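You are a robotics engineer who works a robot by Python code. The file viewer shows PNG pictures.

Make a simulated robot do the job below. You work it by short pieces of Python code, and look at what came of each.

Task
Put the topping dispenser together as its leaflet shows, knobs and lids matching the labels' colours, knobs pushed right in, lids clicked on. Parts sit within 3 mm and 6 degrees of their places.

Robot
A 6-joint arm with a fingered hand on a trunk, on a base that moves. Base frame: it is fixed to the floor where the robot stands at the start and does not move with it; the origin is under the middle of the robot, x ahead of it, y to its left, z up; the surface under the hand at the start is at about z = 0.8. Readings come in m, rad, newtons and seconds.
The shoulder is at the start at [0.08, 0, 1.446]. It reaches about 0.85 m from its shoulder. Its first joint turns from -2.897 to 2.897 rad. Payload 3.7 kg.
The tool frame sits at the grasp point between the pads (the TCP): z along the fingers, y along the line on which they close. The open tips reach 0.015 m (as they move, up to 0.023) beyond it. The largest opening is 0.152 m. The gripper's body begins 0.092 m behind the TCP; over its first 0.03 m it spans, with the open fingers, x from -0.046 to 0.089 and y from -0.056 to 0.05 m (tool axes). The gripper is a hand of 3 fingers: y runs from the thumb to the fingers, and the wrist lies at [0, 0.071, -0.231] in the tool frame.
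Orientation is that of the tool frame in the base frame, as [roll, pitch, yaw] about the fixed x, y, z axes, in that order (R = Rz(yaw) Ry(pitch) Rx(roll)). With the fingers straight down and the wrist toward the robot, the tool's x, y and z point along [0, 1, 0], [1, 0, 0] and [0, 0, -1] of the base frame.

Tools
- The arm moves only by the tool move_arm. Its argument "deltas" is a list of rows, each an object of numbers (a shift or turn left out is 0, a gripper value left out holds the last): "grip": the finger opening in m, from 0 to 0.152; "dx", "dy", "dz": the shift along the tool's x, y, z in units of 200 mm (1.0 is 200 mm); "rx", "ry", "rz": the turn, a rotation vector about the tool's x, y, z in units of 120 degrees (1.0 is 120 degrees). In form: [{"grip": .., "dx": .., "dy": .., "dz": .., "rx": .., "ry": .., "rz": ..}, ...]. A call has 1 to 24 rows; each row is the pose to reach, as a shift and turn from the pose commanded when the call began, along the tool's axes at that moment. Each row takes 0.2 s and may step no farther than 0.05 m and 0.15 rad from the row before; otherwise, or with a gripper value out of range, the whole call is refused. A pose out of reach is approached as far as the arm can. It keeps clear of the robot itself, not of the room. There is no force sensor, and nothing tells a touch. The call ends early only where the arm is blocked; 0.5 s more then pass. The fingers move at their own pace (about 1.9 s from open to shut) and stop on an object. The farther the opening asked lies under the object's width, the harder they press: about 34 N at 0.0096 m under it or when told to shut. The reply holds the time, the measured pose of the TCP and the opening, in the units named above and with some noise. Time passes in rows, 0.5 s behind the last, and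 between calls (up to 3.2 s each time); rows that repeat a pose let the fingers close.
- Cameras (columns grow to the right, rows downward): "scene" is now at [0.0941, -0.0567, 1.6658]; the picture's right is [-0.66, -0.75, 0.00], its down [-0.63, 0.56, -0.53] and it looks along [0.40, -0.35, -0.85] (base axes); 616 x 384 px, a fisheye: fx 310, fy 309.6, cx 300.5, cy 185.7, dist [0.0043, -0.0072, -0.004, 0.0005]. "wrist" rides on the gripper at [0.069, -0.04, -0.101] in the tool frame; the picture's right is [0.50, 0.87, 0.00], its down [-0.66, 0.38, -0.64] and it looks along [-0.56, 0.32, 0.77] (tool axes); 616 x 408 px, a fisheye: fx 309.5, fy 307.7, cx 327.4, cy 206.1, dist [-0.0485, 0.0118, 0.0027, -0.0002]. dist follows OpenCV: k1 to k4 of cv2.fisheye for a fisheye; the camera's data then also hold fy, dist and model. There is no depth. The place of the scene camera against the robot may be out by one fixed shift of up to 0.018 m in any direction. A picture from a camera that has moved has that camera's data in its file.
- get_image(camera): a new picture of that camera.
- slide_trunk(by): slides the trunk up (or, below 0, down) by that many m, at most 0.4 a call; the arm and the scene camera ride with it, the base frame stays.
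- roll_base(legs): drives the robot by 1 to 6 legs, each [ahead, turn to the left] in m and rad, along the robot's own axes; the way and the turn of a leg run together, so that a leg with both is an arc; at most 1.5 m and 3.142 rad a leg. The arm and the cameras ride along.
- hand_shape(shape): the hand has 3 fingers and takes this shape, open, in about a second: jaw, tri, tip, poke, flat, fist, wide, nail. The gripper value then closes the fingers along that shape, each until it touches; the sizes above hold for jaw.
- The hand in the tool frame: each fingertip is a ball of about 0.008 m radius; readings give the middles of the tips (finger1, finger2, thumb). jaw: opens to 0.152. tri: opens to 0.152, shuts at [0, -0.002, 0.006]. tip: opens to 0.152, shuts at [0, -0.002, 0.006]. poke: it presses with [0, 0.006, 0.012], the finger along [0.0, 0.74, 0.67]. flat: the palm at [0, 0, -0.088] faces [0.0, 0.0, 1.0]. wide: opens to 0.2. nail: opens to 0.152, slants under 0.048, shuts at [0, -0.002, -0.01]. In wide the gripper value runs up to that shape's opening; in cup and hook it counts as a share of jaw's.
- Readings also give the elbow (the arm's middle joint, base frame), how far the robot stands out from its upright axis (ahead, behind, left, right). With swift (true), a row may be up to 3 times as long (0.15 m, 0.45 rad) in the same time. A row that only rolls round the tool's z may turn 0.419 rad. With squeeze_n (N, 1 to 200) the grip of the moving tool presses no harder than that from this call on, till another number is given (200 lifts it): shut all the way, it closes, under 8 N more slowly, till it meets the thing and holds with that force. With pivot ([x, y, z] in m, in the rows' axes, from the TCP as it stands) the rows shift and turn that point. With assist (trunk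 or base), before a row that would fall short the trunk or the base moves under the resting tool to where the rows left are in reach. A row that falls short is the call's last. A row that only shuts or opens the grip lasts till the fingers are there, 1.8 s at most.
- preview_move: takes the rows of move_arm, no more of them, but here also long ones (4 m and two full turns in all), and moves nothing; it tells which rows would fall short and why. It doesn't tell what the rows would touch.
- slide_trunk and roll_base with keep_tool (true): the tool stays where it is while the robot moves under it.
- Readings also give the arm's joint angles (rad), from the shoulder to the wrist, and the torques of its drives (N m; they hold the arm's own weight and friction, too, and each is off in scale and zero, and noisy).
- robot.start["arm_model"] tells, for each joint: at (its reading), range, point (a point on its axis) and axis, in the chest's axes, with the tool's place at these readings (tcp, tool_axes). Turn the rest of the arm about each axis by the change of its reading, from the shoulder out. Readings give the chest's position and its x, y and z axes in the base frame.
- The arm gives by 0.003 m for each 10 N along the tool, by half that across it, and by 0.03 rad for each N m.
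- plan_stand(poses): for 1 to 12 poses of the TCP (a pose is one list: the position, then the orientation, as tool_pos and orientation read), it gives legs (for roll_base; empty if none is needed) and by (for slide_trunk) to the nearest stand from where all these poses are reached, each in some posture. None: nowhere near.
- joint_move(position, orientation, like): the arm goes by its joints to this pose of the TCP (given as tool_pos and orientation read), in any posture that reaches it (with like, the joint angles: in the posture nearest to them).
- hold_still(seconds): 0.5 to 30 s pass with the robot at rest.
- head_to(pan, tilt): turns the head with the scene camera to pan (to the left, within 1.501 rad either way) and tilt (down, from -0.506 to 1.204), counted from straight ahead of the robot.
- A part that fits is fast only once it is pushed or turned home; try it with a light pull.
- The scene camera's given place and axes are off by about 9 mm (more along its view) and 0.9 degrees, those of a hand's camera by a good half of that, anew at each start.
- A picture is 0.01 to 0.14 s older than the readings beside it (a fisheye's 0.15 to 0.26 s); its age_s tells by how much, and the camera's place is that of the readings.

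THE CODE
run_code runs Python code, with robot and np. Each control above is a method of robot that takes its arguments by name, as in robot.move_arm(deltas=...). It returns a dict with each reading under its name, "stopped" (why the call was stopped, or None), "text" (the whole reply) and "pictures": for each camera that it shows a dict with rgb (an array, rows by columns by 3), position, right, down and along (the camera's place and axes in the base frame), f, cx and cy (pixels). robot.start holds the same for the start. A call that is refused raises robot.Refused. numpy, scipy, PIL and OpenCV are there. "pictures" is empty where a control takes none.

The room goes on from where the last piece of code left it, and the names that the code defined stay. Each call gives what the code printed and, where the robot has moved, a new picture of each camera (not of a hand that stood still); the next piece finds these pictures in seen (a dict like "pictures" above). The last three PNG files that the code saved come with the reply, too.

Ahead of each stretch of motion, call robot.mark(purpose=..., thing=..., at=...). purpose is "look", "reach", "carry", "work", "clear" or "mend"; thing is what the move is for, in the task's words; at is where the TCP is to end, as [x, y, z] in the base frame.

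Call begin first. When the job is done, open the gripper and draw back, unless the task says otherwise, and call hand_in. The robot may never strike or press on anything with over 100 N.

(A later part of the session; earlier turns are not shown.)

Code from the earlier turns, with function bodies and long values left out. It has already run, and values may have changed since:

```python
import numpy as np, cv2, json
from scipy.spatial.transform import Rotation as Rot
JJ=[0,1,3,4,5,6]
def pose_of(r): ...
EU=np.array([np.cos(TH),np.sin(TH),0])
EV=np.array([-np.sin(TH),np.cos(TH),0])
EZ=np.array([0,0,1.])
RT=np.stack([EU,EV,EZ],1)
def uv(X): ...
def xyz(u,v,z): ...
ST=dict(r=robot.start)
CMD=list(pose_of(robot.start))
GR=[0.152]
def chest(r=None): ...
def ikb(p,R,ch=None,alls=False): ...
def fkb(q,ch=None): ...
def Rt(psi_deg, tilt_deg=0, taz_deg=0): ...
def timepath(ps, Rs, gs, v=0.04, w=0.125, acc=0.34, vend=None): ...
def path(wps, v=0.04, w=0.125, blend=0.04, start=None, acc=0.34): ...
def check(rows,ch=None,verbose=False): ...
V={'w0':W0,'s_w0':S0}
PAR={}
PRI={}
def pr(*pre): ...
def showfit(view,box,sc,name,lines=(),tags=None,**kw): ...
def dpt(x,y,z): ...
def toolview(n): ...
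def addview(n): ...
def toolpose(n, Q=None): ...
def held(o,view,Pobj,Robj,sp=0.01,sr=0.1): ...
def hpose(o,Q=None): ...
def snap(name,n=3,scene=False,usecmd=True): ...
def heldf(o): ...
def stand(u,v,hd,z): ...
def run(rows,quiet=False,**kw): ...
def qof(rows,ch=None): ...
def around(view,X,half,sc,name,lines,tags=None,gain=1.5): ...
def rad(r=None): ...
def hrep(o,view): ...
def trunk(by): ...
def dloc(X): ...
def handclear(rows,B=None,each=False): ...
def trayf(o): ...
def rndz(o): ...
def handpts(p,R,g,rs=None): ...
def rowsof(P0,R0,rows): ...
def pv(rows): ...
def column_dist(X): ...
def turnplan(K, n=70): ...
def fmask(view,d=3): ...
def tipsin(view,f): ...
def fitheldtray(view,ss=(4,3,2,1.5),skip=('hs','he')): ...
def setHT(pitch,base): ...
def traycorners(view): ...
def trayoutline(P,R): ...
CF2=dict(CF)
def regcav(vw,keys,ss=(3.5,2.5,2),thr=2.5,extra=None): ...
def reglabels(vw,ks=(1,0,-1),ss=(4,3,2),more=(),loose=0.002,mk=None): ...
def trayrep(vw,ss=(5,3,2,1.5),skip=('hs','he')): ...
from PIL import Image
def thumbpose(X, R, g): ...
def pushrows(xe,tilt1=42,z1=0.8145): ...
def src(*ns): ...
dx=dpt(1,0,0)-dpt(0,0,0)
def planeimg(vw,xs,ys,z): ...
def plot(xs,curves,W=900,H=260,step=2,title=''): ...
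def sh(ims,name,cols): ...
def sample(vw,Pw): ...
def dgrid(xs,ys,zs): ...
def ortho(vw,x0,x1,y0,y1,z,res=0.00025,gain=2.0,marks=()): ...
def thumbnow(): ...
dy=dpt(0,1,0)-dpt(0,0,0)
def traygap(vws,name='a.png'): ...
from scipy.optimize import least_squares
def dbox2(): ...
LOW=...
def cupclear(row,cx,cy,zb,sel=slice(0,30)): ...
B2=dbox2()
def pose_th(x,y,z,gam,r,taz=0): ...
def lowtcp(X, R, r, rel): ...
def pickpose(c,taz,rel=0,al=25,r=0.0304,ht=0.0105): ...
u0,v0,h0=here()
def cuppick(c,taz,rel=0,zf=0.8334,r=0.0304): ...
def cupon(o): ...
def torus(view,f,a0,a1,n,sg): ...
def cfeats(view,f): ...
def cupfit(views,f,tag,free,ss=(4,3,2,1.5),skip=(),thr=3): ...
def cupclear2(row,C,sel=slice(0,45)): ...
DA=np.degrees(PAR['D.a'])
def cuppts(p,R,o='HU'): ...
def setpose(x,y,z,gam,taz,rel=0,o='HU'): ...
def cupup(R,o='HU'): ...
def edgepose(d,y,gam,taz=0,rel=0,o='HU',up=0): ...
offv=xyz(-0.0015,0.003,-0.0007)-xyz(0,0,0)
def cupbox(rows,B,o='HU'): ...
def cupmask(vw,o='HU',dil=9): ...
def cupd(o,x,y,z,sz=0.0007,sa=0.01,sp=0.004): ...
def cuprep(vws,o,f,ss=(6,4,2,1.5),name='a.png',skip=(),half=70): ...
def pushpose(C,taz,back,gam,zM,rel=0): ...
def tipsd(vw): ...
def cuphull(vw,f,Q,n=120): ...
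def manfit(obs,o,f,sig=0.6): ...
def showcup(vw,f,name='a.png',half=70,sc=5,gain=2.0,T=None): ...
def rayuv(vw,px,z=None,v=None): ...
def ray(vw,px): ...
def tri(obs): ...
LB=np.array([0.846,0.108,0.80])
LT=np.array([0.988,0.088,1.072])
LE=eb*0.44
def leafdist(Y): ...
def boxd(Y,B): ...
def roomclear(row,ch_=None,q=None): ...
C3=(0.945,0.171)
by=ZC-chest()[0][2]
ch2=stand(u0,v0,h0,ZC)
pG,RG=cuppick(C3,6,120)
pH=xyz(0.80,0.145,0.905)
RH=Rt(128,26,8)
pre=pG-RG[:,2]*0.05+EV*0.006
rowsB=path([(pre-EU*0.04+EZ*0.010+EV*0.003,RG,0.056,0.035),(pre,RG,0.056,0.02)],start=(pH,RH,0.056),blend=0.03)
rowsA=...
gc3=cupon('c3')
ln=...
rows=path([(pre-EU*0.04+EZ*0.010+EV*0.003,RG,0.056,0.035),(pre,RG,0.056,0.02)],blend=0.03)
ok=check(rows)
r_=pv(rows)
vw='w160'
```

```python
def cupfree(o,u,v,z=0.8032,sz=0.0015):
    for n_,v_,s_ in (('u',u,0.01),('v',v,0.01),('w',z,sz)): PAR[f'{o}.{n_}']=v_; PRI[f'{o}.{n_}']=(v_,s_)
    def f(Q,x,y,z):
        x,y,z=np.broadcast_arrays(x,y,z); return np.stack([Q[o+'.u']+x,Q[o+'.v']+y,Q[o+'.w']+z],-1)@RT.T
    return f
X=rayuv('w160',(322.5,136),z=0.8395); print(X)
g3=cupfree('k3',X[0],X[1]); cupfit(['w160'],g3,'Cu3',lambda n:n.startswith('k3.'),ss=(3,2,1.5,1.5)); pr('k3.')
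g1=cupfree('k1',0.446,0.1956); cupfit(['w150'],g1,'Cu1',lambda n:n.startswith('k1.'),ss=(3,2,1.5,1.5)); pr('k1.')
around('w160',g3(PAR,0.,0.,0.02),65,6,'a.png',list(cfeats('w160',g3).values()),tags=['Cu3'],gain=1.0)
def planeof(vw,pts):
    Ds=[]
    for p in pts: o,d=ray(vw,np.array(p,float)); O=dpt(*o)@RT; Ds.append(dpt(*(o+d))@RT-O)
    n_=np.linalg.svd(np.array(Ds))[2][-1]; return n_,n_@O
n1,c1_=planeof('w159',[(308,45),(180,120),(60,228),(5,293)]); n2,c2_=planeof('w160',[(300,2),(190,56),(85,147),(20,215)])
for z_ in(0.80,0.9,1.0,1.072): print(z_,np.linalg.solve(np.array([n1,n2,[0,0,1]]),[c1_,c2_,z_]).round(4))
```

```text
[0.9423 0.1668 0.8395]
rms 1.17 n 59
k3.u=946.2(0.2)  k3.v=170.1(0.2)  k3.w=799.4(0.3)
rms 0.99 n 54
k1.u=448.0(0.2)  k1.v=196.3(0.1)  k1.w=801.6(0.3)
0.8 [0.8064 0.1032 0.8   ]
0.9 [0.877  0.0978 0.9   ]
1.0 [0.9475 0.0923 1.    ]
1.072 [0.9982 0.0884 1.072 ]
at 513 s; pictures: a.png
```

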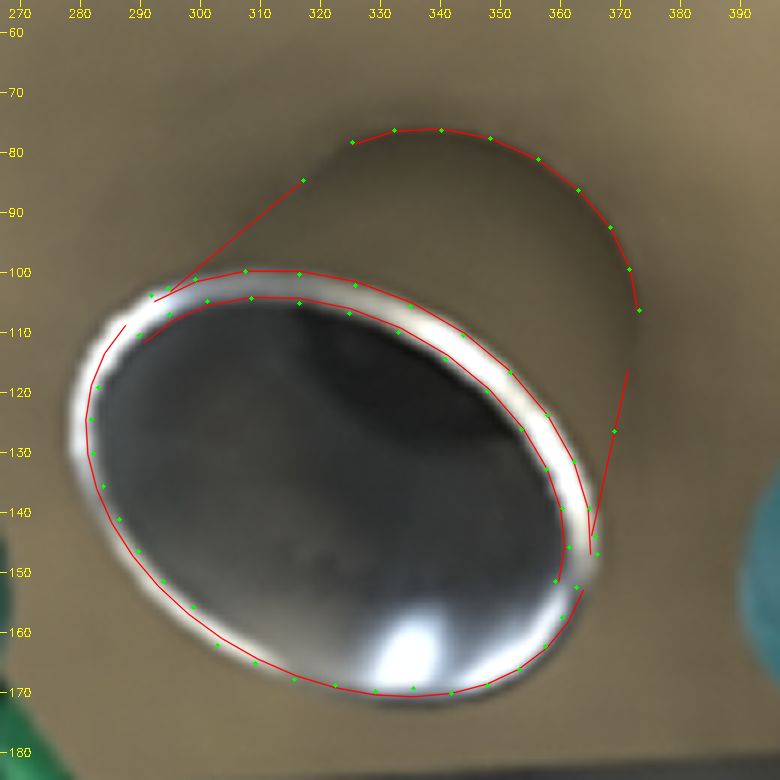

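```python
Y=dloc(xyz(0.9435,0.168,0.803)); f3=cupd('U3',*Y,sz=0.002,sa=1e-4)
manfit([('w160',[(278.3,126),(281.5,111.5),(282.5,141),(294,154.5),(312,166.8),(335,172.5),(355,167.8),(366,151),(369.3,126),(373,106),(363,86),(340,76),(325,78),(292,103)])],'U3',f3); print(uv(f3(PAR,0.,0.,0.)))
Y=dloc(xyz(0.447,0.196,0.803)); fx=cupd('Ux',*Y,sz=0.002,sa=1e-4)
manfit([('w150',[(317,81),(301,86.7),(288.5,99),(285,106),(288,127),(293,150),(299,165),(311,174),(323,176),(343,171.7),(366,152),(373,143),(377,129),(372,116),(348,97)])],'Ux',fx); print(uv(fx(PAR,0.,0.,0.)))
sh([*showcup('w160',f3,None,half=60,gain=1.0),*showcup('w150',fx,None,half=60,gain=1.0)],'a.png',2)
```

```text
U3 xyz [256.9, 553.6, 805.0] lean toward +x -0.0, +y -0.0 sd [0.3 0.3 0.4] [0. 0.] res [ 0.7  1.7 -0.1 -1.3 -0.9  0.1  1.4  1.4 -0.6 -0.5 -0.5 -1.  -0.5  0.4]
   base edge highest [268.8 568.2 805. ] lowest [245.1 539.  805. ]
[0.9433 0.1673 0.805 ]
Ux xyz [-239.2, 578.3, 802.7] lean toward +x -0.0, +y 0.0 sd [0.4 0.2 0.4] [0. 0.] res [ 0.2 -0.2 -0.2  0.2 -0.6  0.1 -0.2  0.6  0.6  0.4 -1.9 -0.4  1.1  0.7
 -0.6]
   base edge highest [-237.6  559.6  802.7] lowest [-240.9  597.   802.7]
[0.4473 0.1958 0.8027]
at 513 s; pictures: a.png
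```

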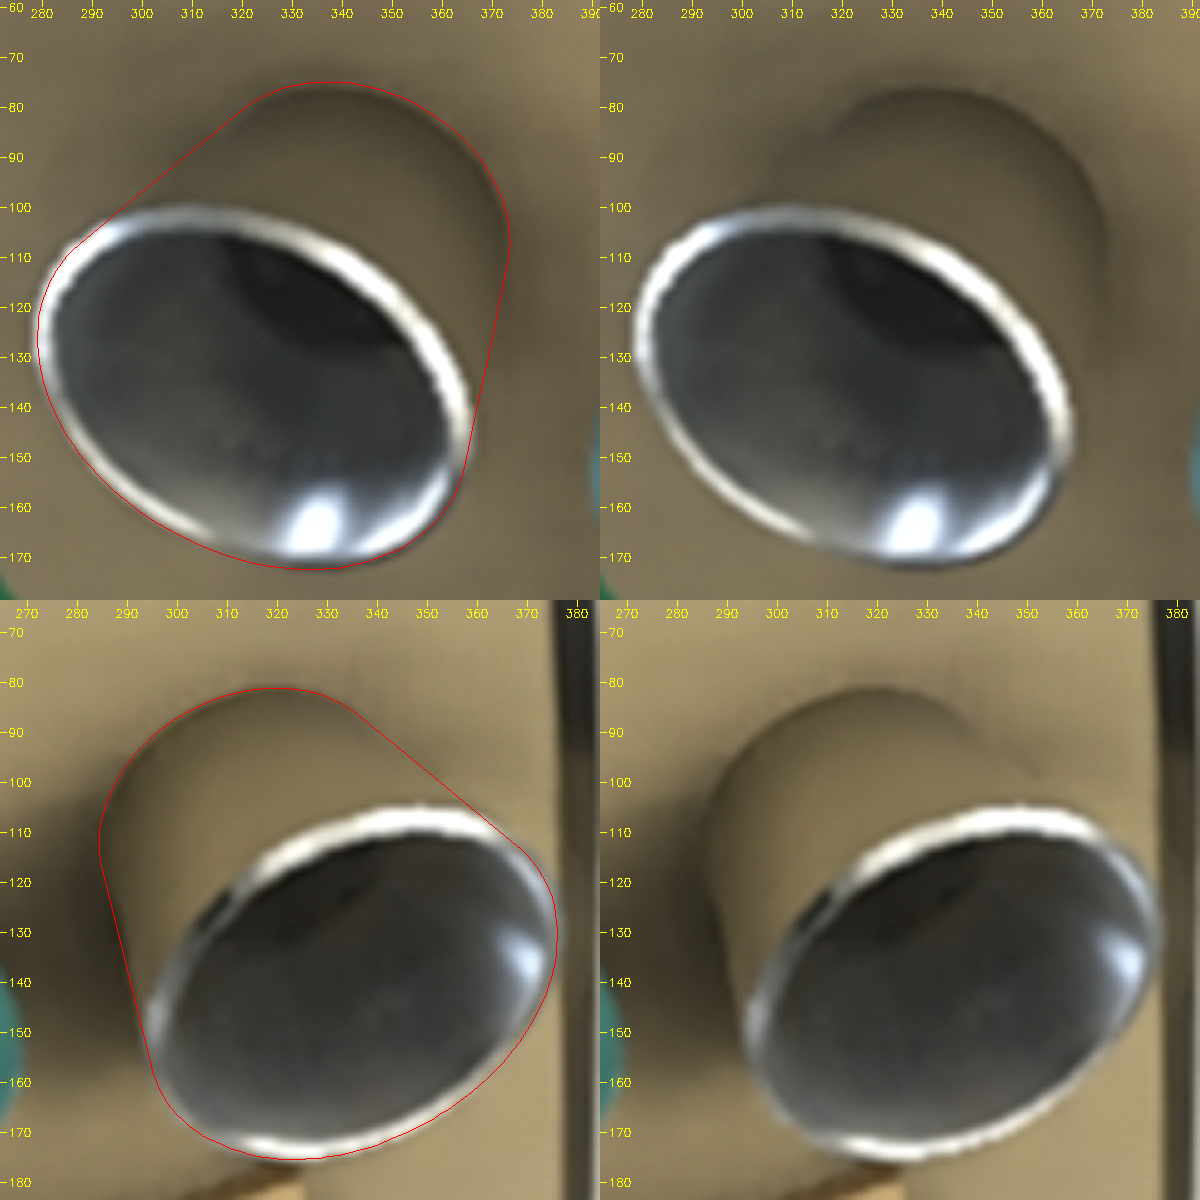

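```python
LB[1]-=0.003; LT[1]-=0.003
P_,R_=toolpose('w160'); e0=P_-CMD[0]; print('view-cmd',uv(P_)-uv(CMD[0]))
pG,RG=cuppick((0.9445,0.1685),6,120,zf=0.8333); ee=e0*np.array([0.8,0.8,0.5]); pGc=pG-ee
rows=path([(pGc+EZ*0.002-RG[:,2]*0.030,RG,0.056,0.015),(pGc+EZ*0.002-RG[:,2]*0.010,RG,0.056,0.015),(pGc+EZ*0.002,RG,0.056,0.007)],blend=0.005)
C=xyz(0.9445,0.1685,0.803); print([cupclear2((p+ee,R,g),C) for p,R,g in rows],[roomclear((p+ee,R,g)) for p,R,g in rows])
rows+=[(pGc+EZ*0.001,RG,0.047),(pGc,RG,0.038),(pGc,RG,0.038)]
assert check(rows); run(rows,squeeze_n=10); print(rad()*1000); vw='w161'; snap(vw); addview(vw); toolview(vw)
held('HV',vw,C,RT,sp=0.003,sr=(0.05,0.05,1e-5)); fV=heldf('HV')
cupfit(['t_'+vw],fV,'Hv',lambda n:n.startswith('HV.'),ss=(4,3,2,1.5)); hrep('HV',vw)
around('t_'+vw,fV(PAR,0.,0.,0.02),75,6,'a.png',list(cfeats('t_'+vw,fV).values()),tags=['Hv'],gain=1.0);
t_,Rh=hpose('HV'); Z=(np.array(ST['r']['fingertips'])-t_)@Rh*1000; print('tips radial,h',np.round(np.c_[np.hypot(Z[:,0],Z[:,1]),Z[:,2]],1).tolist())
```

```text
view-cmd [ 0.0022 -0.0031  0.0002]
[24.3, 19.2, 13.2, 5.4, 3.8, 4.5, 4.9] [(19, 28), (19, 28), (21, 27), (21, 26), (17, 25), (14, 25), (13, 24)]
rows 10 min margin 0.46 max joint step 0.10 lowest elbow 1.04 end q [-0.16  0.92  0.7  -0.93 -1.32 -1.37]
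t 515.3 uvz [0.9406 0.1693 0.8344] psi 124.1 zdir [ 0.406  0.042 -0.913] w 0.0469 stopped None
   meas-cmd mm [ 0.5 -1.4  1.9] deg [-0.15 -0.12  0.26] q [-0.159, 0.915, 0.0, 0.71, -0.927, -1.316, -1.377] tq [-0.01, 18.29, -0.72, 4.1, -0.6, 0.23, -0.03] chest z 1.231
   tips [[0.0237, 0.0141, 0.0044], [-0.0256, 0.0156, 0.0046], [0.0002, -0.0297, 0.0038]]
[27.57716447 29.97865908 29.70067339]
rms 1.1 n 27
HV tool t [10.2  5.5 31.7] r [-1.5  3.2  0. ] sd [0.2 0.1 0.3 5.2 4.  0. ] at [0.943  0.1701 0.8   ] up [3.2 1.5] yaw -0.0
tips radial,h [[26.8, 16.9], [28.0, 36.6], [28.2, 36.4]]
at 515 s; pictures: scene, wrist, a.png
```

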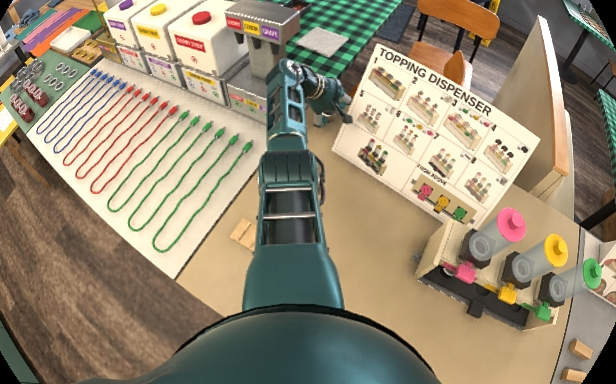

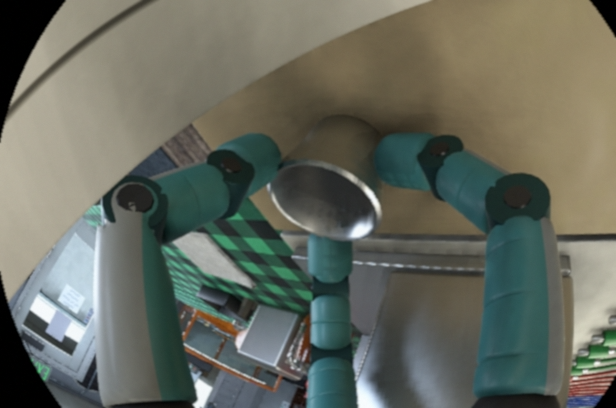

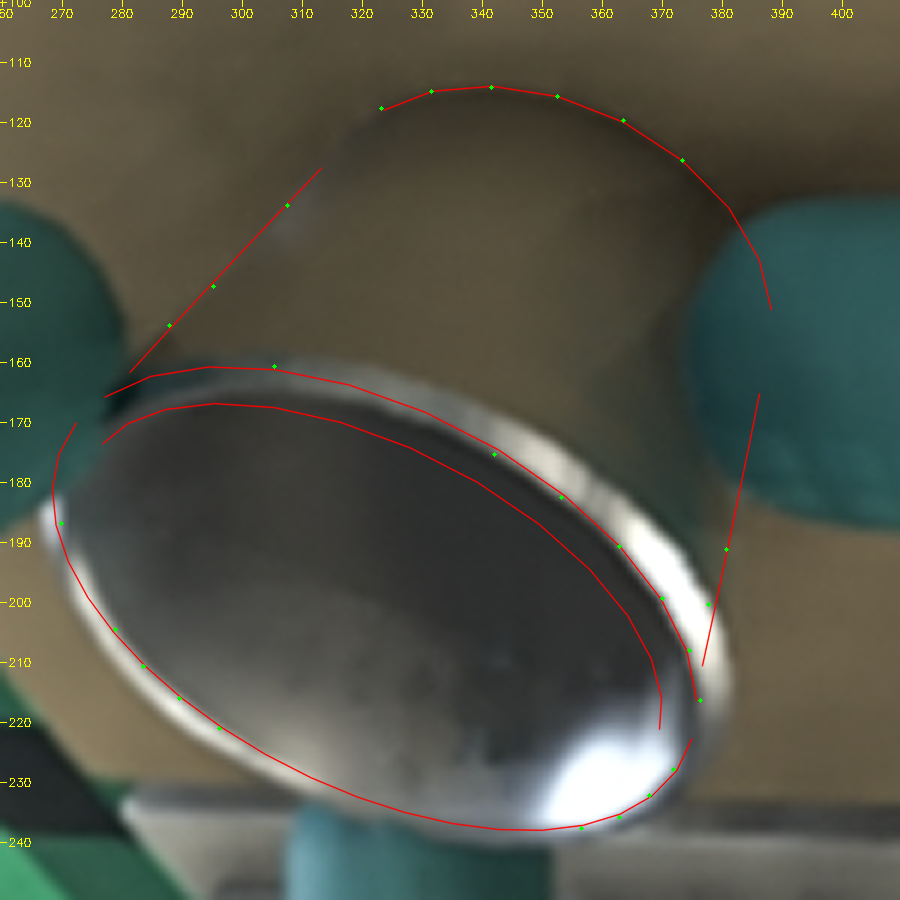

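```python
def manfit2(obs,ks,f,sig=0.6):
    x0=np.array([PRI[k][0] for k in ks]); s0=np.array([PRI[k][1] for k in ks])
    def res(x):
        Q=dict(PAR); Q.update(zip(ks,x0+x*s0)); out=[]
        for vw,pts in obs:
            cuphull(vw,f,Q); E=cuphull.eq; out+=list((np.array(pts)@E[:,:2].T+E[:,2]).max(1)/sig)
        return np.r_[out,x]
    n=len(ks); r=least_squares(res,np.full(n,0.3),jac=lambda x:np.stack([(res(x+e*0.01)-res(x-e*0.01))/0.02 for e in np.eye(n)],1))
    for k,v in zip(ks,x0+r.x*s0): PAR[k]=v
    print('res',np.round(r.fun[:-n]*sig,1))
def tipscup(o):
    t_,Rh=hpose(o); Z=(np.array(ST['r']['fingertips'])-t_)@Rh*1000; print('tips radial,h',np.round(np.c_[np.hypot(Z[:,0],Z[:,1]),Z[:,2]],1).tolist())
HK=lambda o:[o+'.t0',o+'.t1',o+'.t2',o+'.r0',o+'.r1']
manfit2([('t_w161',[(266.5,186),(272,200),(284,215),(304,228),(335,239),(358,240),(376,231),(381.5,214),(382,196),(373,126.3),(352.5,115.7),(331.5,114.8),(307,134),(288,153.5)])],HK('HV'),fV); hrep('HV','w161'); tipscup('HV')
showcup('t_w161',fV,half=75,sc=5,gain=1.2);
```

```text
res [ 1.5 -0.5 -0.2 -0.8 -0.6  0.   0.9  1.4 -0.9 -0.7 -0.2 -0.4 -0.8  1.1]
HV tool t [11.8  3.8 27.3] r [-3.3  1.6  0. ] sd [0.2 0.1 0.3 5.2 4.  0. ] at [0.941  0.1676 0.8039] up [1.6 3.3] yaw -0.0
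tips radial,h [[24.1, 13.9], [30.5, 33.5], [28.4, 31.6]]
at 515 s; pictures: a.png
```

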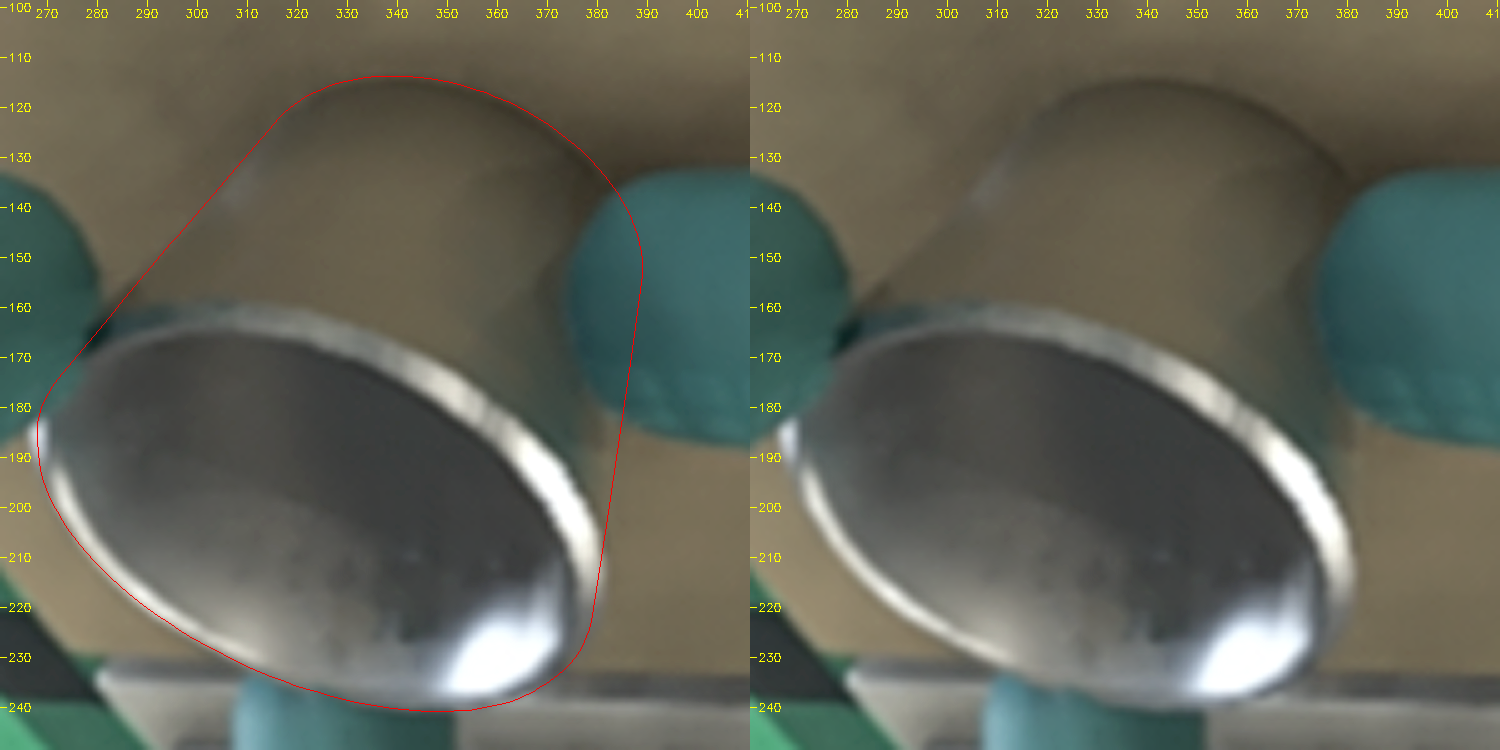

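```python
held('HV','w161',xyz(0.9425,0.1688,0.8025),RT,sp=0.002,sr=(0.02,0.02,1e-5))
cupfit(['t_w161'],fV,'Hv',lambda n:n.startswith('HV.'),ss=(2,1.5,1.5),skip=('ro','ron')); hrep('HV','w161'); tipscup('HV')
around('t_w161',fV(PAR,0.,0.,0.02),75,5,'a.png',list(cfeats('t_w161',fV).values()),tags=['Hv'],gain=1.0)
g=GR[0]
pH=xyz(0.81,0.145,0.89)
rowsA=path([(CMD[0]-RG[:,2]*0.02+EV*0.001,RG,g,0.012),(pre+EV*0.002,RG,g,0.02),(pre-EU*0.04+EZ*0.008+EV*0.005,RG,g,0.035),(pH,RH,g,0.04)],blend=0.02); check(rowsA); print([roomclear((p+ee,R,g_),ch2) for p,R,g_ in rowsA])
pS,RS=edgepose(0.002,-0.094,53,0,120,'HV'); print(handclear([(pS,RS,0.043)],B2),handclear([(pS,RS,0.054)],B2),handclear([(pS,RS,0.054)],LOW),cupup(RS,'HV'))
pP=pS+offv-dx*0.016+EZ*0.008
for zc in(1.35,1.38,1.41):
    ch3=stand(u0,v0,h0,zc); st=(pH+EZ*(zc-1.231),RH,g)
    W=[(xyz(0.70,-0.03,0.96),Rt(115,22,0),g,0.045),(xyz(0.585,-0.15,0.91),Rt(105,22,-15),g,0.045),(xyz(0.565,-0.33,0.885),Rt(108,38,-12),g,0.045),(pP-dx*0.035+EZ*0.012+dy*0.02,Rt(120+DA,50,DA),g,0.035),(pP,RS,g,0.015)]
    rowsB=path(W,blend=[0.07,0.06,0.06,0.025],start=st); check(rowsB,ch3); Q_=qof(rowsB,ch3); print(zc,handclear(rowsB,B2),np.round(Q_[::2,:2],2).tolist())
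```

```text
rms 0.89 n 23
HV tool t [ 9.3  5.2 32.4] r [-0.5 -0.7 -0. ] sd [0.2 0.2 0.6 5.8 5.2 0. ] at [0.9442 0.1705 0.7998] up [-0.7  0.5] yaw 0.0
tips radial,h [[26.7, 18.9], [28.7, 35.7], [28.6, 36.0]]
rows 9 min margin 0.28 max joint step 0.24 lowest elbow 0.95 end q [-0.28  0.51  1.71 -0.95 -1.72 -1.79]
[(14, 25), (19, 26), (25, 29), (24, 28), (20, 30), (32, 38), (39, 52), (48, 61), (52, 64)]
((8.2, 38, 1), 0) ((5.8, 38, 1), 0) ((7.7, 0, 3), 0) 29.516162685395138
14 [ 0.5706 -0.3571  0.8821] [ 1.67 -0.32  2.1   0.63 -0.73  3.12] m -0.12 elbow [ 0.32 -0.02  1.02] wrist [ 0.41 -0.27  1.03]
rows 22 min margin -0.12 max joint step 5.99 lowest elbow 1.01 end q [ 1.78  0.1   1.44  1.31 -0.75  2.53]
1.35 ((19.9, 32, 2), 21) [[-0.27, 0.5], [-0.23, 0.37], [-0.14, 0.18], [-0.03, -0.03], [0.09, -0.27], [0.5, -0.5], [1.25, -0.51], [1.67, -0.32], [1.83, -0.09], [1.83, 0.05], [1.79, 0.09]]
14 [ 0.5704 -0.3548  0.8823] [ 1.66 -0.33  2.    0.7  -0.64  3.03] m -0.03 elbow [ 0.32 -0.02  1.05] wrist [ 0.41 -0.27  1.04]
rows 22 min margin -0.03 max joint step 5.93 lowest elbow 1.04 end q [ 1.78  0.12  1.29  1.44 -0.73  2.35]
1.38 ((19.9, 32, 2), 21) [[-0.27, 0.5], [-0.23, 0.36], [-0.14, 0.15], [-0.03, -0.06], [0.08, -0.3], [0.46, -0.51], [1.22, -0.52], [1.66, -0.33], [1.82, -0.09], [1.83, 0.07], [1.79, 0.11]]
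14 [ 0.5689 -0.3264  0.8858] [ 1.55 -0.41  1.97  0.54 -0.49 -3.11] m -0.11 elbow [0.3  0.   1.08] wrist [ 0.41 -0.23  1.05]
rows 23 min margin -0.11 max joint step 5.94 lowest elbow 1.07 end q [ 1.78  0.16  1.12  1.59 -0.72  2.15]
1.41 ((19.9, 32, 2), 22) [[-0.27, 0.5], [-0.24, 0.36], [-0.16, 0.16], [-0.06, -0.04], [0.04, -0.26], [0.29, -0.47], [0.97, -0.54], [1.55, -0.41], [1.78, -0.18], [1.85, 0.05], [1.8, 0.13], [1.78, 0.16]]
at 515 s; pictures: a.png
```

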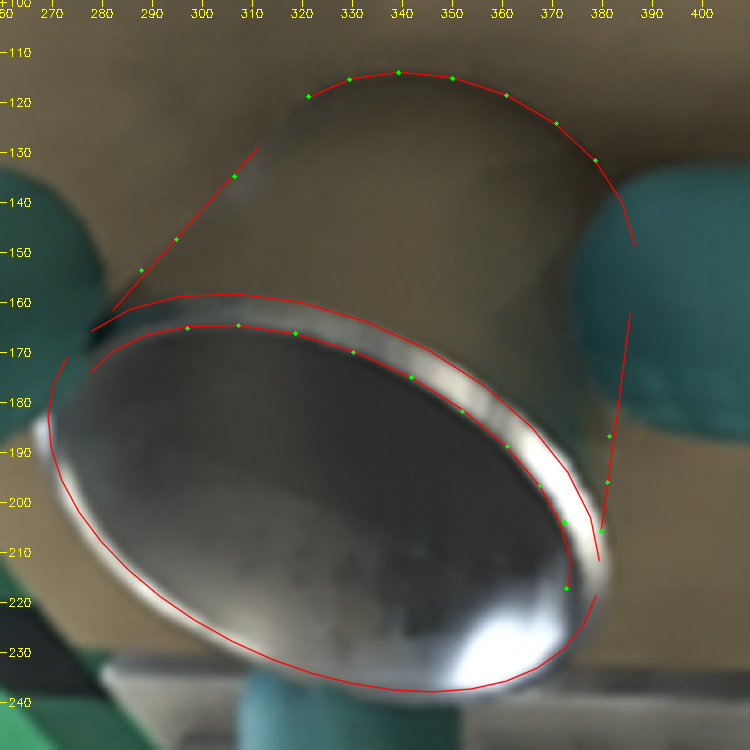

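```python
print([(j['range']) for j in robot.start['arm_model']['joints']] if isinstance(robot.start['arm_model'],dict) and 'joints' in robot.start['arm_model'] else robot.start['arm_model'])
pY,RY=setpose(-0.066,-0.0025,0.8216,40,0,120,'HV')
for nm,(p,R) in (('green',(pS,RS)),('yellow',(pY,RY)),('ypush',pushpose((0,-0.0025),0,0.028,52,0.842,120)),('gpush',pushpose((0,-0.107),-7,0.028,57,0.838,120))):
    for zc in(1.25,1.30,1.35,1.40,1.45):
        print(nm,zc,[(np.round(q[JJ],2).tolist(),round(float(m),2)) for q,m in ikb(p,R,stand(u0,v0,h0,zc),True) if abs(q[0])<2.2 and q[0]>0])
```

```text
{'at': [-0.08482, 0.87424, 0.0, 0.44, 0.06021, -2.0101, 0.09076], 'range': [[-2.86234, 2.86234], [-1.15192, 2.16421], [0.0, 0.0], [0.03491, 2.56563], [-2.86234, 2.86234], [-2.00713, 0.95993], [-3.00197, 3.00197]], 'point': [[0.0799, 0.0, 0.0983], [0.0799, 0.0, 0.0001], [0.1582, 0.0066, -0.0656], [0.3632, 0.0241, -0.192], [0.4351, 0.0302, -0.2471], [0.6066, 0.0448, -0.2923], [0.5616, 0.0448, -0.3459]], 'axis': [[0.0, 0.0, -1.0], [0.0848, -0.9964, 0.0], [0.0, 0.0, 0.0], [0.0848, -0.9964, 0.0], [0.9638, 0.082, -0.2536], [0.0694, -0.9959, -0.0582], [-0.6428, 0.0, -0.7661]], 'slides': [False, False, False, False, False, False, False], 'tcp': [0.5359, 0.0448, -0.5228], 'tool_axes': [[0.0, 1.0, 0.0], [1.0, 0.0, 0.0], [0.0, 0.0, -1.0]]}
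green 1.25 [([1.74, 0.12, 1.76, 0.97, -0.86, 2.99], 0.01), ([1.74, 0.12, 1.76, -2.17, 0.86, -0.15], 0.1)]
green 1.3 [([1.74, 0.11, 1.59, 1.13, -0.76, 2.77], 0.23), ([1.74, 0.11, 1.59, -2.01, 0.76, -0.37], 0.2)]
green 1.35 [([1.74, 0.12, 1.37, 1.34, -0.7, 2.49], 0.51), ([1.74, 0.12, 1.37, -1.81, 0.7, -0.65], 0.26)]
green 1.4 [([1.74, 0.18, 1.1, 1.6, -0.68, 2.15], 0.85), ([1.74, 0.18, 1.1, -1.54, 0.68, -0.99], 0.28)]
green 1.45 [([1.74, 0.31, 0.68, 1.94, -0.74, 1.7], 0.45), ([1.74, 0.31, 0.68, -1.2, 0.74, -1.44], 0.22)]
yellow 1.25 [([1.59, -0.07, 2.18, 0.54, -1.05, -2.99], 0.01), ([1.59, -0.07, 2.18, -2.6, 1.05, 0.15], -0.09)]
yellow 1.3 [([1.59, -0.12, 2.03, 0.62, -0.88, -3.13], -0.12), ([1.59, -0.12, 2.03, -2.52, 0.88, 0.02], 0.07)]
yellow 1.35 [([1.59, -0.13, 1.86, 0.73, -0.74, 2.99], 0.01), ([1.59, -0.13, 1.86, -2.41, 0.74, -0.15], 0.22)]
yellow 1.4 [([1.59, -0.12, 1.66, 0.91, -0.6, 2.77], 0.23), ([1.59, -0.12, 1.66, -2.23, 0.6, -0.37], 0.36)]
yellow 1.45 [([1.59, -0.08, 1.42, 1.18, -0.5, 2.45], 0.56), ([1.59, -0.08, 1.42, -1.96, 0.5, -0.7], 0.46)]
ypush 1.25 [([1.6, -0.12, 2.01, 0.83, -0.77, 3.12], -0.11), ([1.6, -0.12, 2.01, -2.31, 0.77, -0.03], 0.19)]
ypush 1.3 [([1.6, -0.14, 1.84, 1.01, -0.65, 2.88], 0.12), ([1.6, -0.14, 1.84, -2.13, 0.65, -0.26], 0.31)]
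ypush 1.35 [([1.6, -0.12, 1.63, 1.25, -0.57, 2.58], 0.42), ([1.6, -0.12, 1.63, -1.89, 0.57, -0.56], 0.39)]
ypush 1.4 [([1.6, -0.08, 1.39, 1.57, -0.54, 2.21], 0.79), ([1.6, -0.08, 1.39, -1.57, 0.54, -0.93], 0.42)]
ypush 1.45 [([1.6, 0.01, 1.08, 1.93, -0.58, 1.79], 0.85), ([1.6, 0.01, 1.08, -1.21, 0.58, -1.35], 0.38)]
gpush 1.25 [([1.69, 0.07, 1.71, 1.0, -0.64, 2.99], 0.01), ([1.69, 0.07, 1.71, -2.15, 0.64, -0.15], 0.32)]
gpush 1.3 [([1.69, 0.07, 1.52, 1.25, -0.56, 2.69], 0.32), ([1.69, 0.07, 1.52, -1.89, 0.56, -0.46], 0.4)]
gpush 1.35 [([1.69, 0.11, 1.29, 1.58, -0.53, 2.3], 0.71), ([1.69, 0.11, 1.29, -1.56, 0.53, -0.85], 0.43)]
gpush 1.4 [([1.69, 0.18, 0.97, 1.96, -0.57, 1.85], 0.74), ([1.69, 0.18, 0.97, -1.18, 0.57, -1.29], 0.39)]
gpush 1.45 []
at 515 s; pictures: none, as the robot has not moved
```

```python
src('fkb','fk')
from scipy.interpolate import BSpline
from scipy.optimize import minimize
P_,R_,J=fkb(np.array(ST['r']['joint angles']),chest()); print(P_-np.array(ST['r']['tool_pos']),np.degrees(Rot.from_matrix(R_@pose_of(ST['r'])[1].T).as_rotvec()))
PAR['HV.t0'],PAR['HV.t1'],PAR['HV.t2']=0.0104,0.0045,0.0297
tipscup('HV'); hrep('HV','w161')
pS,RS=edgepose(0.002,-0.094,53,0,120,'HV'); pP=pS+offv-dx*0.016+EZ*0.008
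zc=1.38; ch3=stand(u0,v0,h0,zc)
qs=min(ikb(pH+EZ*(zc-1.231),RH,ch3,True),key=lambda s:np.abs(s[0][JJ]-[-0.28,0.51,1.71,-0.95,-1.72,-1.79]).sum())[0]
pQ=pP-dx*0.03+EZ*0.01+dy*0.004
qe=[q for q,m in ikb(pQ,RS,ch3,True) if q[5]>0 and 0<q[0]<2.2][0]; print(qs.round(2),qe.round(2))
LIM=np.array(robot.start['arm_model']['range'])
def jspline(C,n):
    k=3; t=np.r_[[0]*k,np.linspace(0,1,len(C)-k+1),[1]*k]; return BSpline(t,C,k)(np.linspace(0,1,n))
def hp_all(P,R,g,o):
    X,r=handpts(P,R,g); t_,Rh=hpose(o); Cc=P+(t_+np.array([[0,0,0.008],[0,0,0.028]])@Rh.T)@R.T
    return np.vstack([X[:45:2],X[45:141:4],X[141:],Cc]),np.r_[r[:45:2],r[45:141:4],r[141:],0.021,0.025]
def jres(x,n=26):
    C=np.vstack([qs[JJ],x.reshape(-1,6),qe[JJ]]); Qs=jspline(C,n); out=[]; Ps=[]; Rs=[]
    for qq in Qs:
        q=np.zeros(7); q[JJ]=qq; P,R,J=fkb(q,ch3); Ps.append(P); Rs.append(R); X,r=hp_all(P,R,0.043,'HV')
        d=(boxd(dloc(X),B2)-r).min(); lf=(leafdist(X@RT)-r).min(); lo=(X[:,2]-r).min()
        w=1/(1+np.exp((qq[0]-1.05)/0.08))
        out+=[60*max(0,0.035-d),60*max(0,0.04-lf),60*max(0,0.826-lo),15*max(0,-0.30*w-0.45*(1-w)-qq[1]),10*max(0,qq[2]-2.2),*(10*np.maximum(0,np.maximum(LIM[JJ,0]+0.22-qq,qq-LIM[JJ,1]+0.22)))]
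    Ps=np.array(Ps); RR=Rot.from_matrix(np.array(Rs))
    return np.r_[out,(np.diff(Qs,axis=0)*0.6).ravel(),(np.diff(Ps,axis=0)*6).ravel(),((RR[:-1].inv()*RR[1:]).as_rotvec()*1.2).ravel()]
x0=np.array([[0,0.1,1.9,-0.9,-1.5,-1.8],[0.7,-0.35,2.0,-0.7,-0.9,-2.0],[1.5,-0.35,1.9,-1.0,-0.3,-1.6],[1.9,-0.1,1.5,-1.6,0.4,-1.0]]).ravel()
import time; t0=time.time(); sol=least_squares(jres,x0,max_nfev=25); print(time.time()-t0,sol.cost)
Cj=np.vstack([qs[JJ],sol.x.reshape(-1,6),qe[JJ]])
for qq in jspline(Cj,16):
    q=np.zeros(7); q[JJ]=qq; P,R,J=fkb(q,ch3); print(qq.round(2),uv(P).round(3),(R[:,2]@RT).round(2),'cup lean %.0f'%cupup(R,'HV'),handclear([(P,R,0.043)],B2)[0][0])
```

```text
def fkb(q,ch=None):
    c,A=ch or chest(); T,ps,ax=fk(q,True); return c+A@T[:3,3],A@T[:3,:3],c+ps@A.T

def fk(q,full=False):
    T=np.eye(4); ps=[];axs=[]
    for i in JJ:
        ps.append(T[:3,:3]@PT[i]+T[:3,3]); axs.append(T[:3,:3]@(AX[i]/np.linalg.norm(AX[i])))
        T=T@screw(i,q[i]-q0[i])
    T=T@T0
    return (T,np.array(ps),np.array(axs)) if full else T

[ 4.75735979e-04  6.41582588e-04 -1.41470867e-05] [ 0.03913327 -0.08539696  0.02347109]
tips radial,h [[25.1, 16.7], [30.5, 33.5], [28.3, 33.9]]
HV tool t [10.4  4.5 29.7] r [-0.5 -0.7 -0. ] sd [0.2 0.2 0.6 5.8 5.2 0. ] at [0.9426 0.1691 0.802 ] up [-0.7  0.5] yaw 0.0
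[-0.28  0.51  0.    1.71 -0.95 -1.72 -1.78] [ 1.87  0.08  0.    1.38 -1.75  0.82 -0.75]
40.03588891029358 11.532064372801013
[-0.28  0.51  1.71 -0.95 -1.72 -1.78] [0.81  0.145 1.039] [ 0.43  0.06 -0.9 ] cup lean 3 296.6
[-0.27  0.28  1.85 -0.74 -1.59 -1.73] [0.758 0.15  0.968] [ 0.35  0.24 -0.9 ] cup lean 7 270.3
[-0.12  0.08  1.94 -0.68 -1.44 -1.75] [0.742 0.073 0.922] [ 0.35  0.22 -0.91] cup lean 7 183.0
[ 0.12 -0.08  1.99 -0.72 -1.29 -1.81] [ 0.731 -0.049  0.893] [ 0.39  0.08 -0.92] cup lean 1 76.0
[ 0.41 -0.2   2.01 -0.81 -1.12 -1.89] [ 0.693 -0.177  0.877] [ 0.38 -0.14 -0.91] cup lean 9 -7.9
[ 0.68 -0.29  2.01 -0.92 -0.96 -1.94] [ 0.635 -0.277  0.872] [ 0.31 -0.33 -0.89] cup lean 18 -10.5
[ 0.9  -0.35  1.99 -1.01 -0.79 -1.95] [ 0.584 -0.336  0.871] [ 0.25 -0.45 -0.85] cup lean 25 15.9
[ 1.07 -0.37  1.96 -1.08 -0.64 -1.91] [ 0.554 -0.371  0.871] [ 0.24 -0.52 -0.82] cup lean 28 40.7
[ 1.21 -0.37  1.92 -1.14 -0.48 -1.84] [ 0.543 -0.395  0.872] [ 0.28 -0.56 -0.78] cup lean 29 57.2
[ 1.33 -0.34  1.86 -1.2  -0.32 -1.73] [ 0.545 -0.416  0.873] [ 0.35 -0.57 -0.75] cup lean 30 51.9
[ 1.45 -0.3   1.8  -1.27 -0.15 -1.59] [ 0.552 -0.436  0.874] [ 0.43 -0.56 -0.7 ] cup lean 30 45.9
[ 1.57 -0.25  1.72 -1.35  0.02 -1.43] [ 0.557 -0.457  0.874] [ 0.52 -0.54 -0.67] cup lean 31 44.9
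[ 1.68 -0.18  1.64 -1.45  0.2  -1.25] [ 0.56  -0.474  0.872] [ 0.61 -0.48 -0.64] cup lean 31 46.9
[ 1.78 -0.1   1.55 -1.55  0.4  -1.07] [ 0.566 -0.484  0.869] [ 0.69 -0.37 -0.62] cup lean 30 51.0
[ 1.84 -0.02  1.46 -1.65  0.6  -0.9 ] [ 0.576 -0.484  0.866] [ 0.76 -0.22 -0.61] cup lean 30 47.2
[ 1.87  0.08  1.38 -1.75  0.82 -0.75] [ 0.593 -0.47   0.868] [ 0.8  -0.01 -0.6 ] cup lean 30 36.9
at 515 s; pictures: none, as the robot has not moved
```

```python
def sboxd(Y,B):
    d=np.maximum(B[None,:,0::2]-Y[:,None],Y[:,None]-B[None,:,1::2]); return (np.linalg.norm(np.maximum(d,0),axis=2)+np.minimum(d.max(2),0)).min(1)
BH=np.vstack([[[-0.05,0.2,-0.168,0.168,0.5,0.923]],B2[3:12]])
def near(p,R,q): return min(ikb(p,R,ch3,True),key=lambda s:np.abs(s[0][JJ]-q).sum())[0][JJ]
K=[qs[JJ]]
for p,R in ((xyz(0.70,0.03,0.96),Rt(120,14,0)),(xyz(0.60,-0.10,0.90),Rt(100,4,-20)),(xyz(0.545,-0.22,0.89),Rt(85,6,-50)),(xyz(0.53,-0.33,0.88),Rt(85,22,-60))): K.append(near(p,R,K[-1])); print(K[-1].round(2))
K+=[np.array([1.5,-0.3,1.8,-1.15,-0.1,-1.65]),np.array([1.82,-0.1,1.55,-1.6,0.45,-1.0]),qe[JJ]]
def jres(x,n=24):
    C=np.vstack([qs[JJ],x.reshape(-1,6),qe[JJ]]); Qs=jspline(C,n); out=[]; Ps=[]; Rs=[]
    for i,qq in enumerate(Qs):
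        q=np.zeros(7); q[JJ]=qq; P,R,J=fkb(q,ch3); Ps.append(P); Rs.append(R); X,r=hp_all(P,R,0.043,'HV')
        d=(sboxd(dloc(X),BH)-r).min(); lo=(X[:,2]-r).min()
        w=1/(1+np.exp((qq[0]-1.05)/0.08))
        out+=[150*max(0,(0.035 if i<n-2 else 0.01)-d),100*max(0,0.826-lo),20*max(0,-0.31*w-0.45*(1-w)-qq[1]),10*max(0,qq[2]-2.2),*(10*np.maximum(0,np.maximum(LIM[JJ,0]+0.14-qq,qq-LIM[JJ,1]+0.14)))]
    Ps=np.array(Ps); RR=Rot.from_matrix(np.array(Rs))
    return np.r_[out,(np.diff(Qs,axis=0)*0.6).ravel(),(np.diff(Ps,axis=0)*5).ravel(),((RR[:-1].inv()*RR[1:]).as_rotvec()*1.2).ravel()]
t0=time.time(); sol=least_squares(jres,np.array(K[1:-1]).ravel(),max_nfev=18); print(time.time()-t0,sol.cost)
Cj=np.vstack([qs[JJ],sol.x.reshape(-1,6),qe[JJ]])
for qq in jspline(Cj,20):
    q=np.zeros(7); q[JJ]=qq; P,R,J=fkb(q,ch3); print(qq.round(2),uv(P).round(3),(R[:,2]@RT).round(2),'cup lean %.0f'%cupup(R,'HV'),handclear([(P,R,0.043)],B2)[0][0])
```

```text
[-0.17  0.16  2.04 -0.9  -1.89 -1.85]
[ 0.15 -0.13  2.19 -0.81 -1.95 -1.79]
[ 0.64 -0.28  2.25 -0.77 -1.73 -1.89]
[ 1.   -0.35  2.15 -0.84 -1.17 -1.89]
35.74713897705078 1.1679931647407884
[-0.28  0.51  1.71 -0.95 -1.72 -1.78] [0.81  0.145 1.039] [ 0.43  0.06 -0.9 ] cup lean 3 296.6
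[-0.22  0.32  1.94 -0.92 -1.81 -1.81] [0.761 0.082 1.007] [ 0.39  0.06 -0.92] cup lean 2 234.1
[-0.14  0.16  2.09 -0.89 -1.85 -1.81] [0.717 0.022 0.975] [ 0.33  0.03 -0.94] cup lean 5 181.8
[-0.04  0.02  2.16 -0.87 -1.86 -1.8 ] [ 0.679 -0.033  0.946] [ 0.27 -0.01 -0.96] cup lean 8 139.6
[ 0.08 -0.08  2.19 -0.86 -1.86 -1.8 ] [ 0.644 -0.085  0.922] [ 0.2  -0.05 -0.98] cup lean 12 82.6
[ 0.21 -0.16  2.2  -0.86 -1.83 -1.81] [ 0.611 -0.133  0.905] [ 0.14 -0.1  -0.99] cup lean 15 36.1
[ 0.35 -0.22  2.2  -0.86 -1.79 -1.83] [ 0.581 -0.175  0.893] [ 0.08 -0.13 -0.99] cup lean 17 40.6
[ 0.5  -0.27  2.2  -0.87 -1.72 -1.86] [ 0.555 -0.212  0.884] [ 0.04 -0.16 -0.99] cup lean 18 39.7
[ 0.63 -0.3   2.19 -0.87 -1.64 -1.88] [ 0.537 -0.243  0.88 ] [ 0.03 -0.19 -0.98] cup lean 18 34.7
[ 0.76 -0.31  2.18 -0.86 -1.52 -1.9 ] [ 0.529 -0.272  0.878] [ 0.05 -0.22 -0.97] cup lean 16 38.6
[ 0.88 -0.32  2.16 -0.86 -1.37 -1.9 ] [ 0.528 -0.302  0.879] [ 0.1  -0.27 -0.96] cup lean 14 35.0
[ 0.99 -0.33  2.12 -0.88 -1.19 -1.89] [ 0.53  -0.336  0.88 ] [ 0.15 -0.35 -0.93] cup lean 12 35.3
[ 1.1  -0.32  2.05 -0.92 -0.97 -1.85] [ 0.533 -0.372  0.879] [ 0.21 -0.43 -0.88] cup lean 15 42.9
[ 1.22 -0.31  1.96 -0.99 -0.72 -1.77] [ 0.538 -0.404  0.875] [ 0.28 -0.5  -0.82] cup lean 19 40.6
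[ 1.34 -0.29  1.85 -1.09 -0.45 -1.67] [ 0.546 -0.43   0.87 ] [ 0.36 -0.54 -0.76] cup lean 24 40.8
[ 1.47 -0.25  1.74 -1.23 -0.18 -1.52] [ 0.555 -0.452  0.867] [ 0.46 -0.55 -0.7 ] cup lean 28 42.5
[ 1.61 -0.19  1.65 -1.39  0.07 -1.34] [ 0.562 -0.474  0.868] [ 0.55 -0.51 -0.66] cup lean 30 43.8
[ 1.74 -0.11  1.57 -1.55  0.31 -1.14] [ 0.565 -0.491  0.869] [ 0.64 -0.43 -0.64] cup lean 30 50.5
[ 1.83 -0.02  1.48 -1.68  0.56 -0.93] [ 0.572 -0.494  0.867] [ 0.72 -0.27 -0.64] cup lean 28 46.2
[ 1.87  0.08  1.38 -1.75  0.82 -0.75] [ 0.593 -0.47   0.868] [ 0.8  -0.01 -0.6 ] cup lean 30 36.9
at 515 s; pictures: none, as the robot has not moved
```

```python
robot.mark(purpose='carry',thing='steel cup',at=(pS+offv).tolist())
r_=pv(rowsA); assert 'every row' in r_['text']
run(rowsA); print(rad()*1000); trunk(zc-1.231)
chn=chest(); Qs=jspline(Cj,120); ps=[];Rs=[]
for qq in Qs:
    q=np.zeros(7); q[JJ]=qq; P,R,J=fkb(q,ch3); ps.append(P); Rs.append(R)
ps=np.array(ps); ps+=np.linspace(1,0,120)[:,None]**3*(CMD[0]-ps[0]); print('start mismatch',(CMD[0]-ps[0]),np.degrees(Rot.from_matrix(CMD[1]@Rs[0].T).magnitude()))
rowsB=timepath(ps,Rs,[GR[0]]*120,v=0.045,w=0.12); print(len(rowsB)); r_=pv(rowsB); print(handclear(rowsB,B2))
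print(np.round(qof(rowsB)[:,JJ],2)[-12:])
snap('w162'); Image.fromarray(V['w162']['rgb']).resize((1232,816),Image.LANCZOS).save('a.png')
```

```text
preview: every row is in reach
fingertips at the last pose, as now bent (base frame): [[0.795, -0.097, 0.874], [0.836, -0.078, 0.892], [0.829, -0.129, 0.892]]
t 517.5 uvz [0.8109 0.144  0.8898] psi 125.4 zdir [ 0.435  0.06  -0.899] w 0.0467 stopped None
   meas-cmd mm [ 0.9 -1.  -0.2] deg [-0.07 -0.03 -0.  ] q [-0.274, 0.511, 0.0, 1.71, -0.948, -1.719, -1.787] tq [-0.29, 13.48, -0.44, 4.47, -0.7, 0.62, 0.09] chest z 1.231
   tips [[0.0237, 0.0141, 0.0044], [-0.025, 0.0144, 0.0048], [0.0002, -0.0297, 0.0038]]
[27.57716447 28.85064991 29.70067339]
t 519.8 uvz [0.8133 0.1438 1.0388] psi 125.4 zdir [ 0.433  0.059 -0.9  ] w 0.0467 stopped None
   meas-cmd mm [ 3.3 -1.2 -0.2] deg [-0.11  0.09 -0.1 ] q [-0.276, 0.515, 0.0, 1.705, -0.948, -1.719, -1.785] tq [0.22, 13.87, -0.31, 4.42, -0.64, 0.47, 0.0] chest z 1.3791
   tips [[0.0237, 0.0141, 0.0044], [-0.025, 0.0144, 0.0048], [0.0002, -0.0297, 0.0038]]
start mismatch [0. 0. 0.] 0.004556681672471558
27
preview: every row is in reach
fingertips at the last pose, as now bent (base frame): [[0.419, -0.62, 0.843], [0.45, -0.605, 0.876], [0.435, -0.653, 0.877]]
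((35.1, 37, 0), 9)
[[ 1.09 -0.33  2.07 -0.9  -1.01 -1.87]
 [ 1.2  -0.32  1.98 -0.96 -0.77 -1.8 ]
 [ 1.3  -0.3   1.89 -1.04 -0.53 -1.72]
 [ 1.42 -0.27  1.79 -1.14 -0.29 -1.61]
 [ 1.54 -0.22  1.7  -1.18 -0.04 -1.57]
 [ 1.68 -0.15  1.61 -1.5   0.2  -1.22]
 [ 1.77 -0.08  1.55 -1.61  0.39 -1.06]
 [ 1.83 -0.02  1.49 -1.68  0.54 -0.94]
 [ 1.85  0.03  1.44 -1.72  0.67 -0.85]
 [ 1.86  0.06  1.41 -1.74  0.75 -0.79]
 [ 1.87  0.08  1.39 -1.75  0.8  -0.75]
 [ 1.87  0.08  1.38 -1.75  0.82 -0.74]]
at 520 s; pictures: scene, wrist, a.png
```

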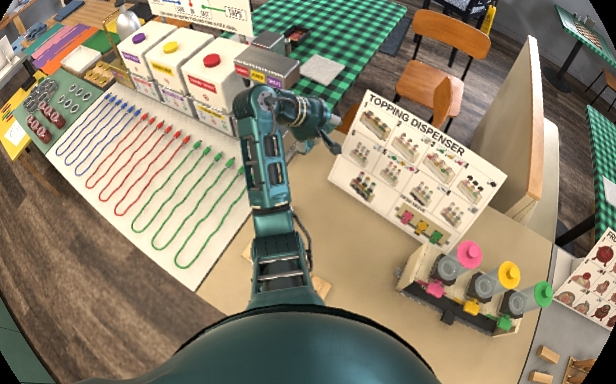

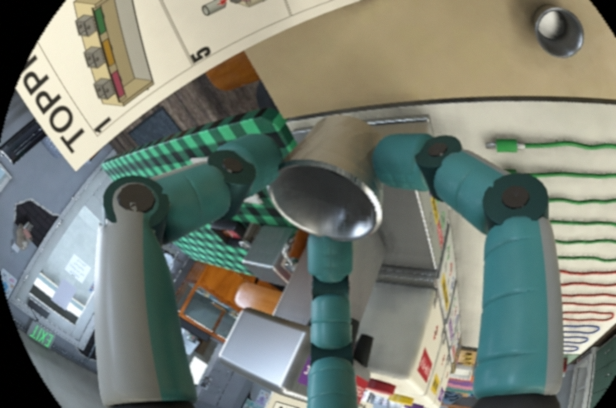

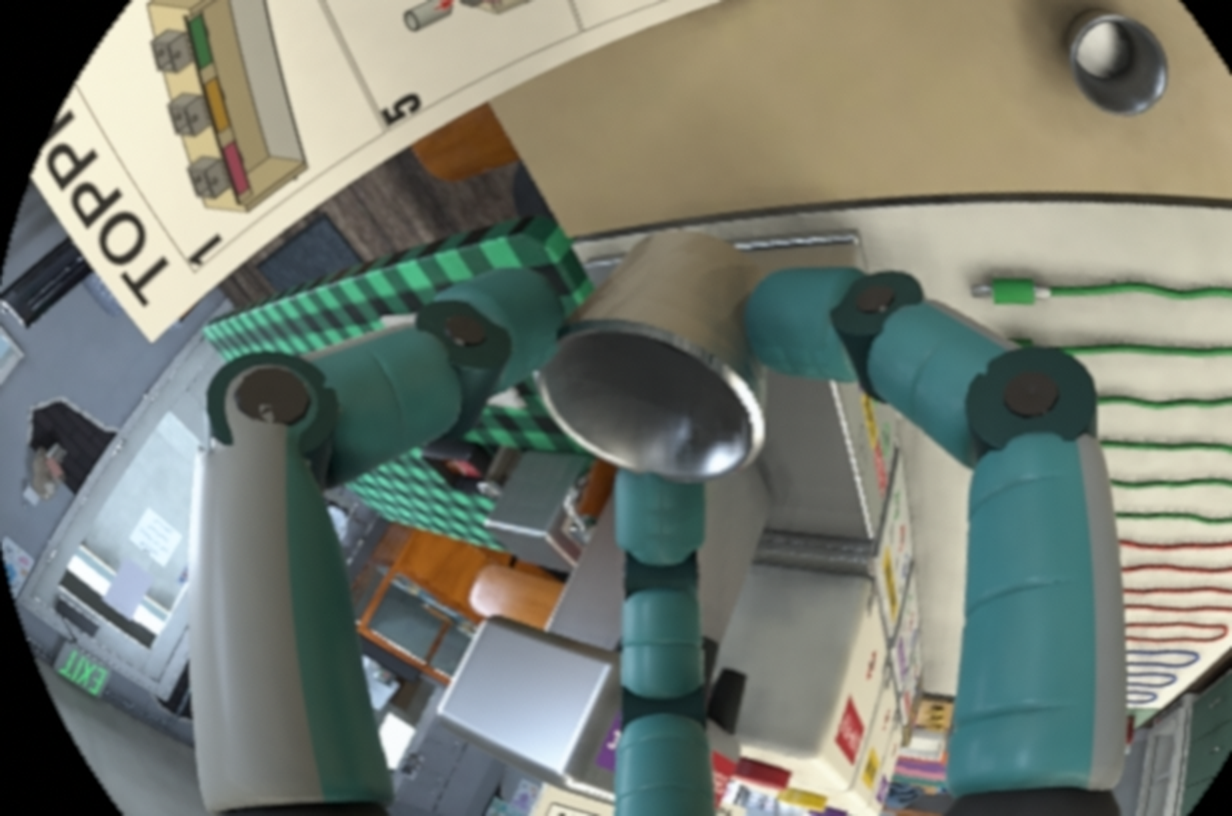

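```python
rowsB=timepath(ps,Rs,[GR[0]]*120,v=0.048,w=0.143); print(len(rowsB)); r_=pv(rowsB); assert 'every row' in r_['text']
run(rowsB); print(rad()*1000)
vw='w163'; snap(vw); addview(vw); toolview(vw); reglabels(vw,loose=0.003,ss=(8,5,3,2)); tipsd(vw)
showfit(vw,(0,0,616,408),2,'a.png',list(CF2.values()),tags=['Dm'],sharp=0.4,gain=1.3);
```

```text
24
preview: would fall short: row 19, 20, 21, 22, 23, 24 (row 19: the arm can't take that pose from this posture; short by 0.023 m and 0.14 rad; another posture of the arm reaches the last pose; with assist the robot looks for a place from which the rows are in reach)
fingertips at the last pose, as now bent (b
Traceback (most recent call last):
  File "code335", line 1, in <module>
    rowsB=timepath(ps,Rs,[GR[0]]*120,v=0.048,w=0.143); print(len(rowsB)); r_=pv(rowsB); assert 'every row' in r_['text']
                                                                                               ^^^^^^^^^^^^^^^^^^^^^^^^^
AssertionError
at 520 s; pictures: scene, wrist
```

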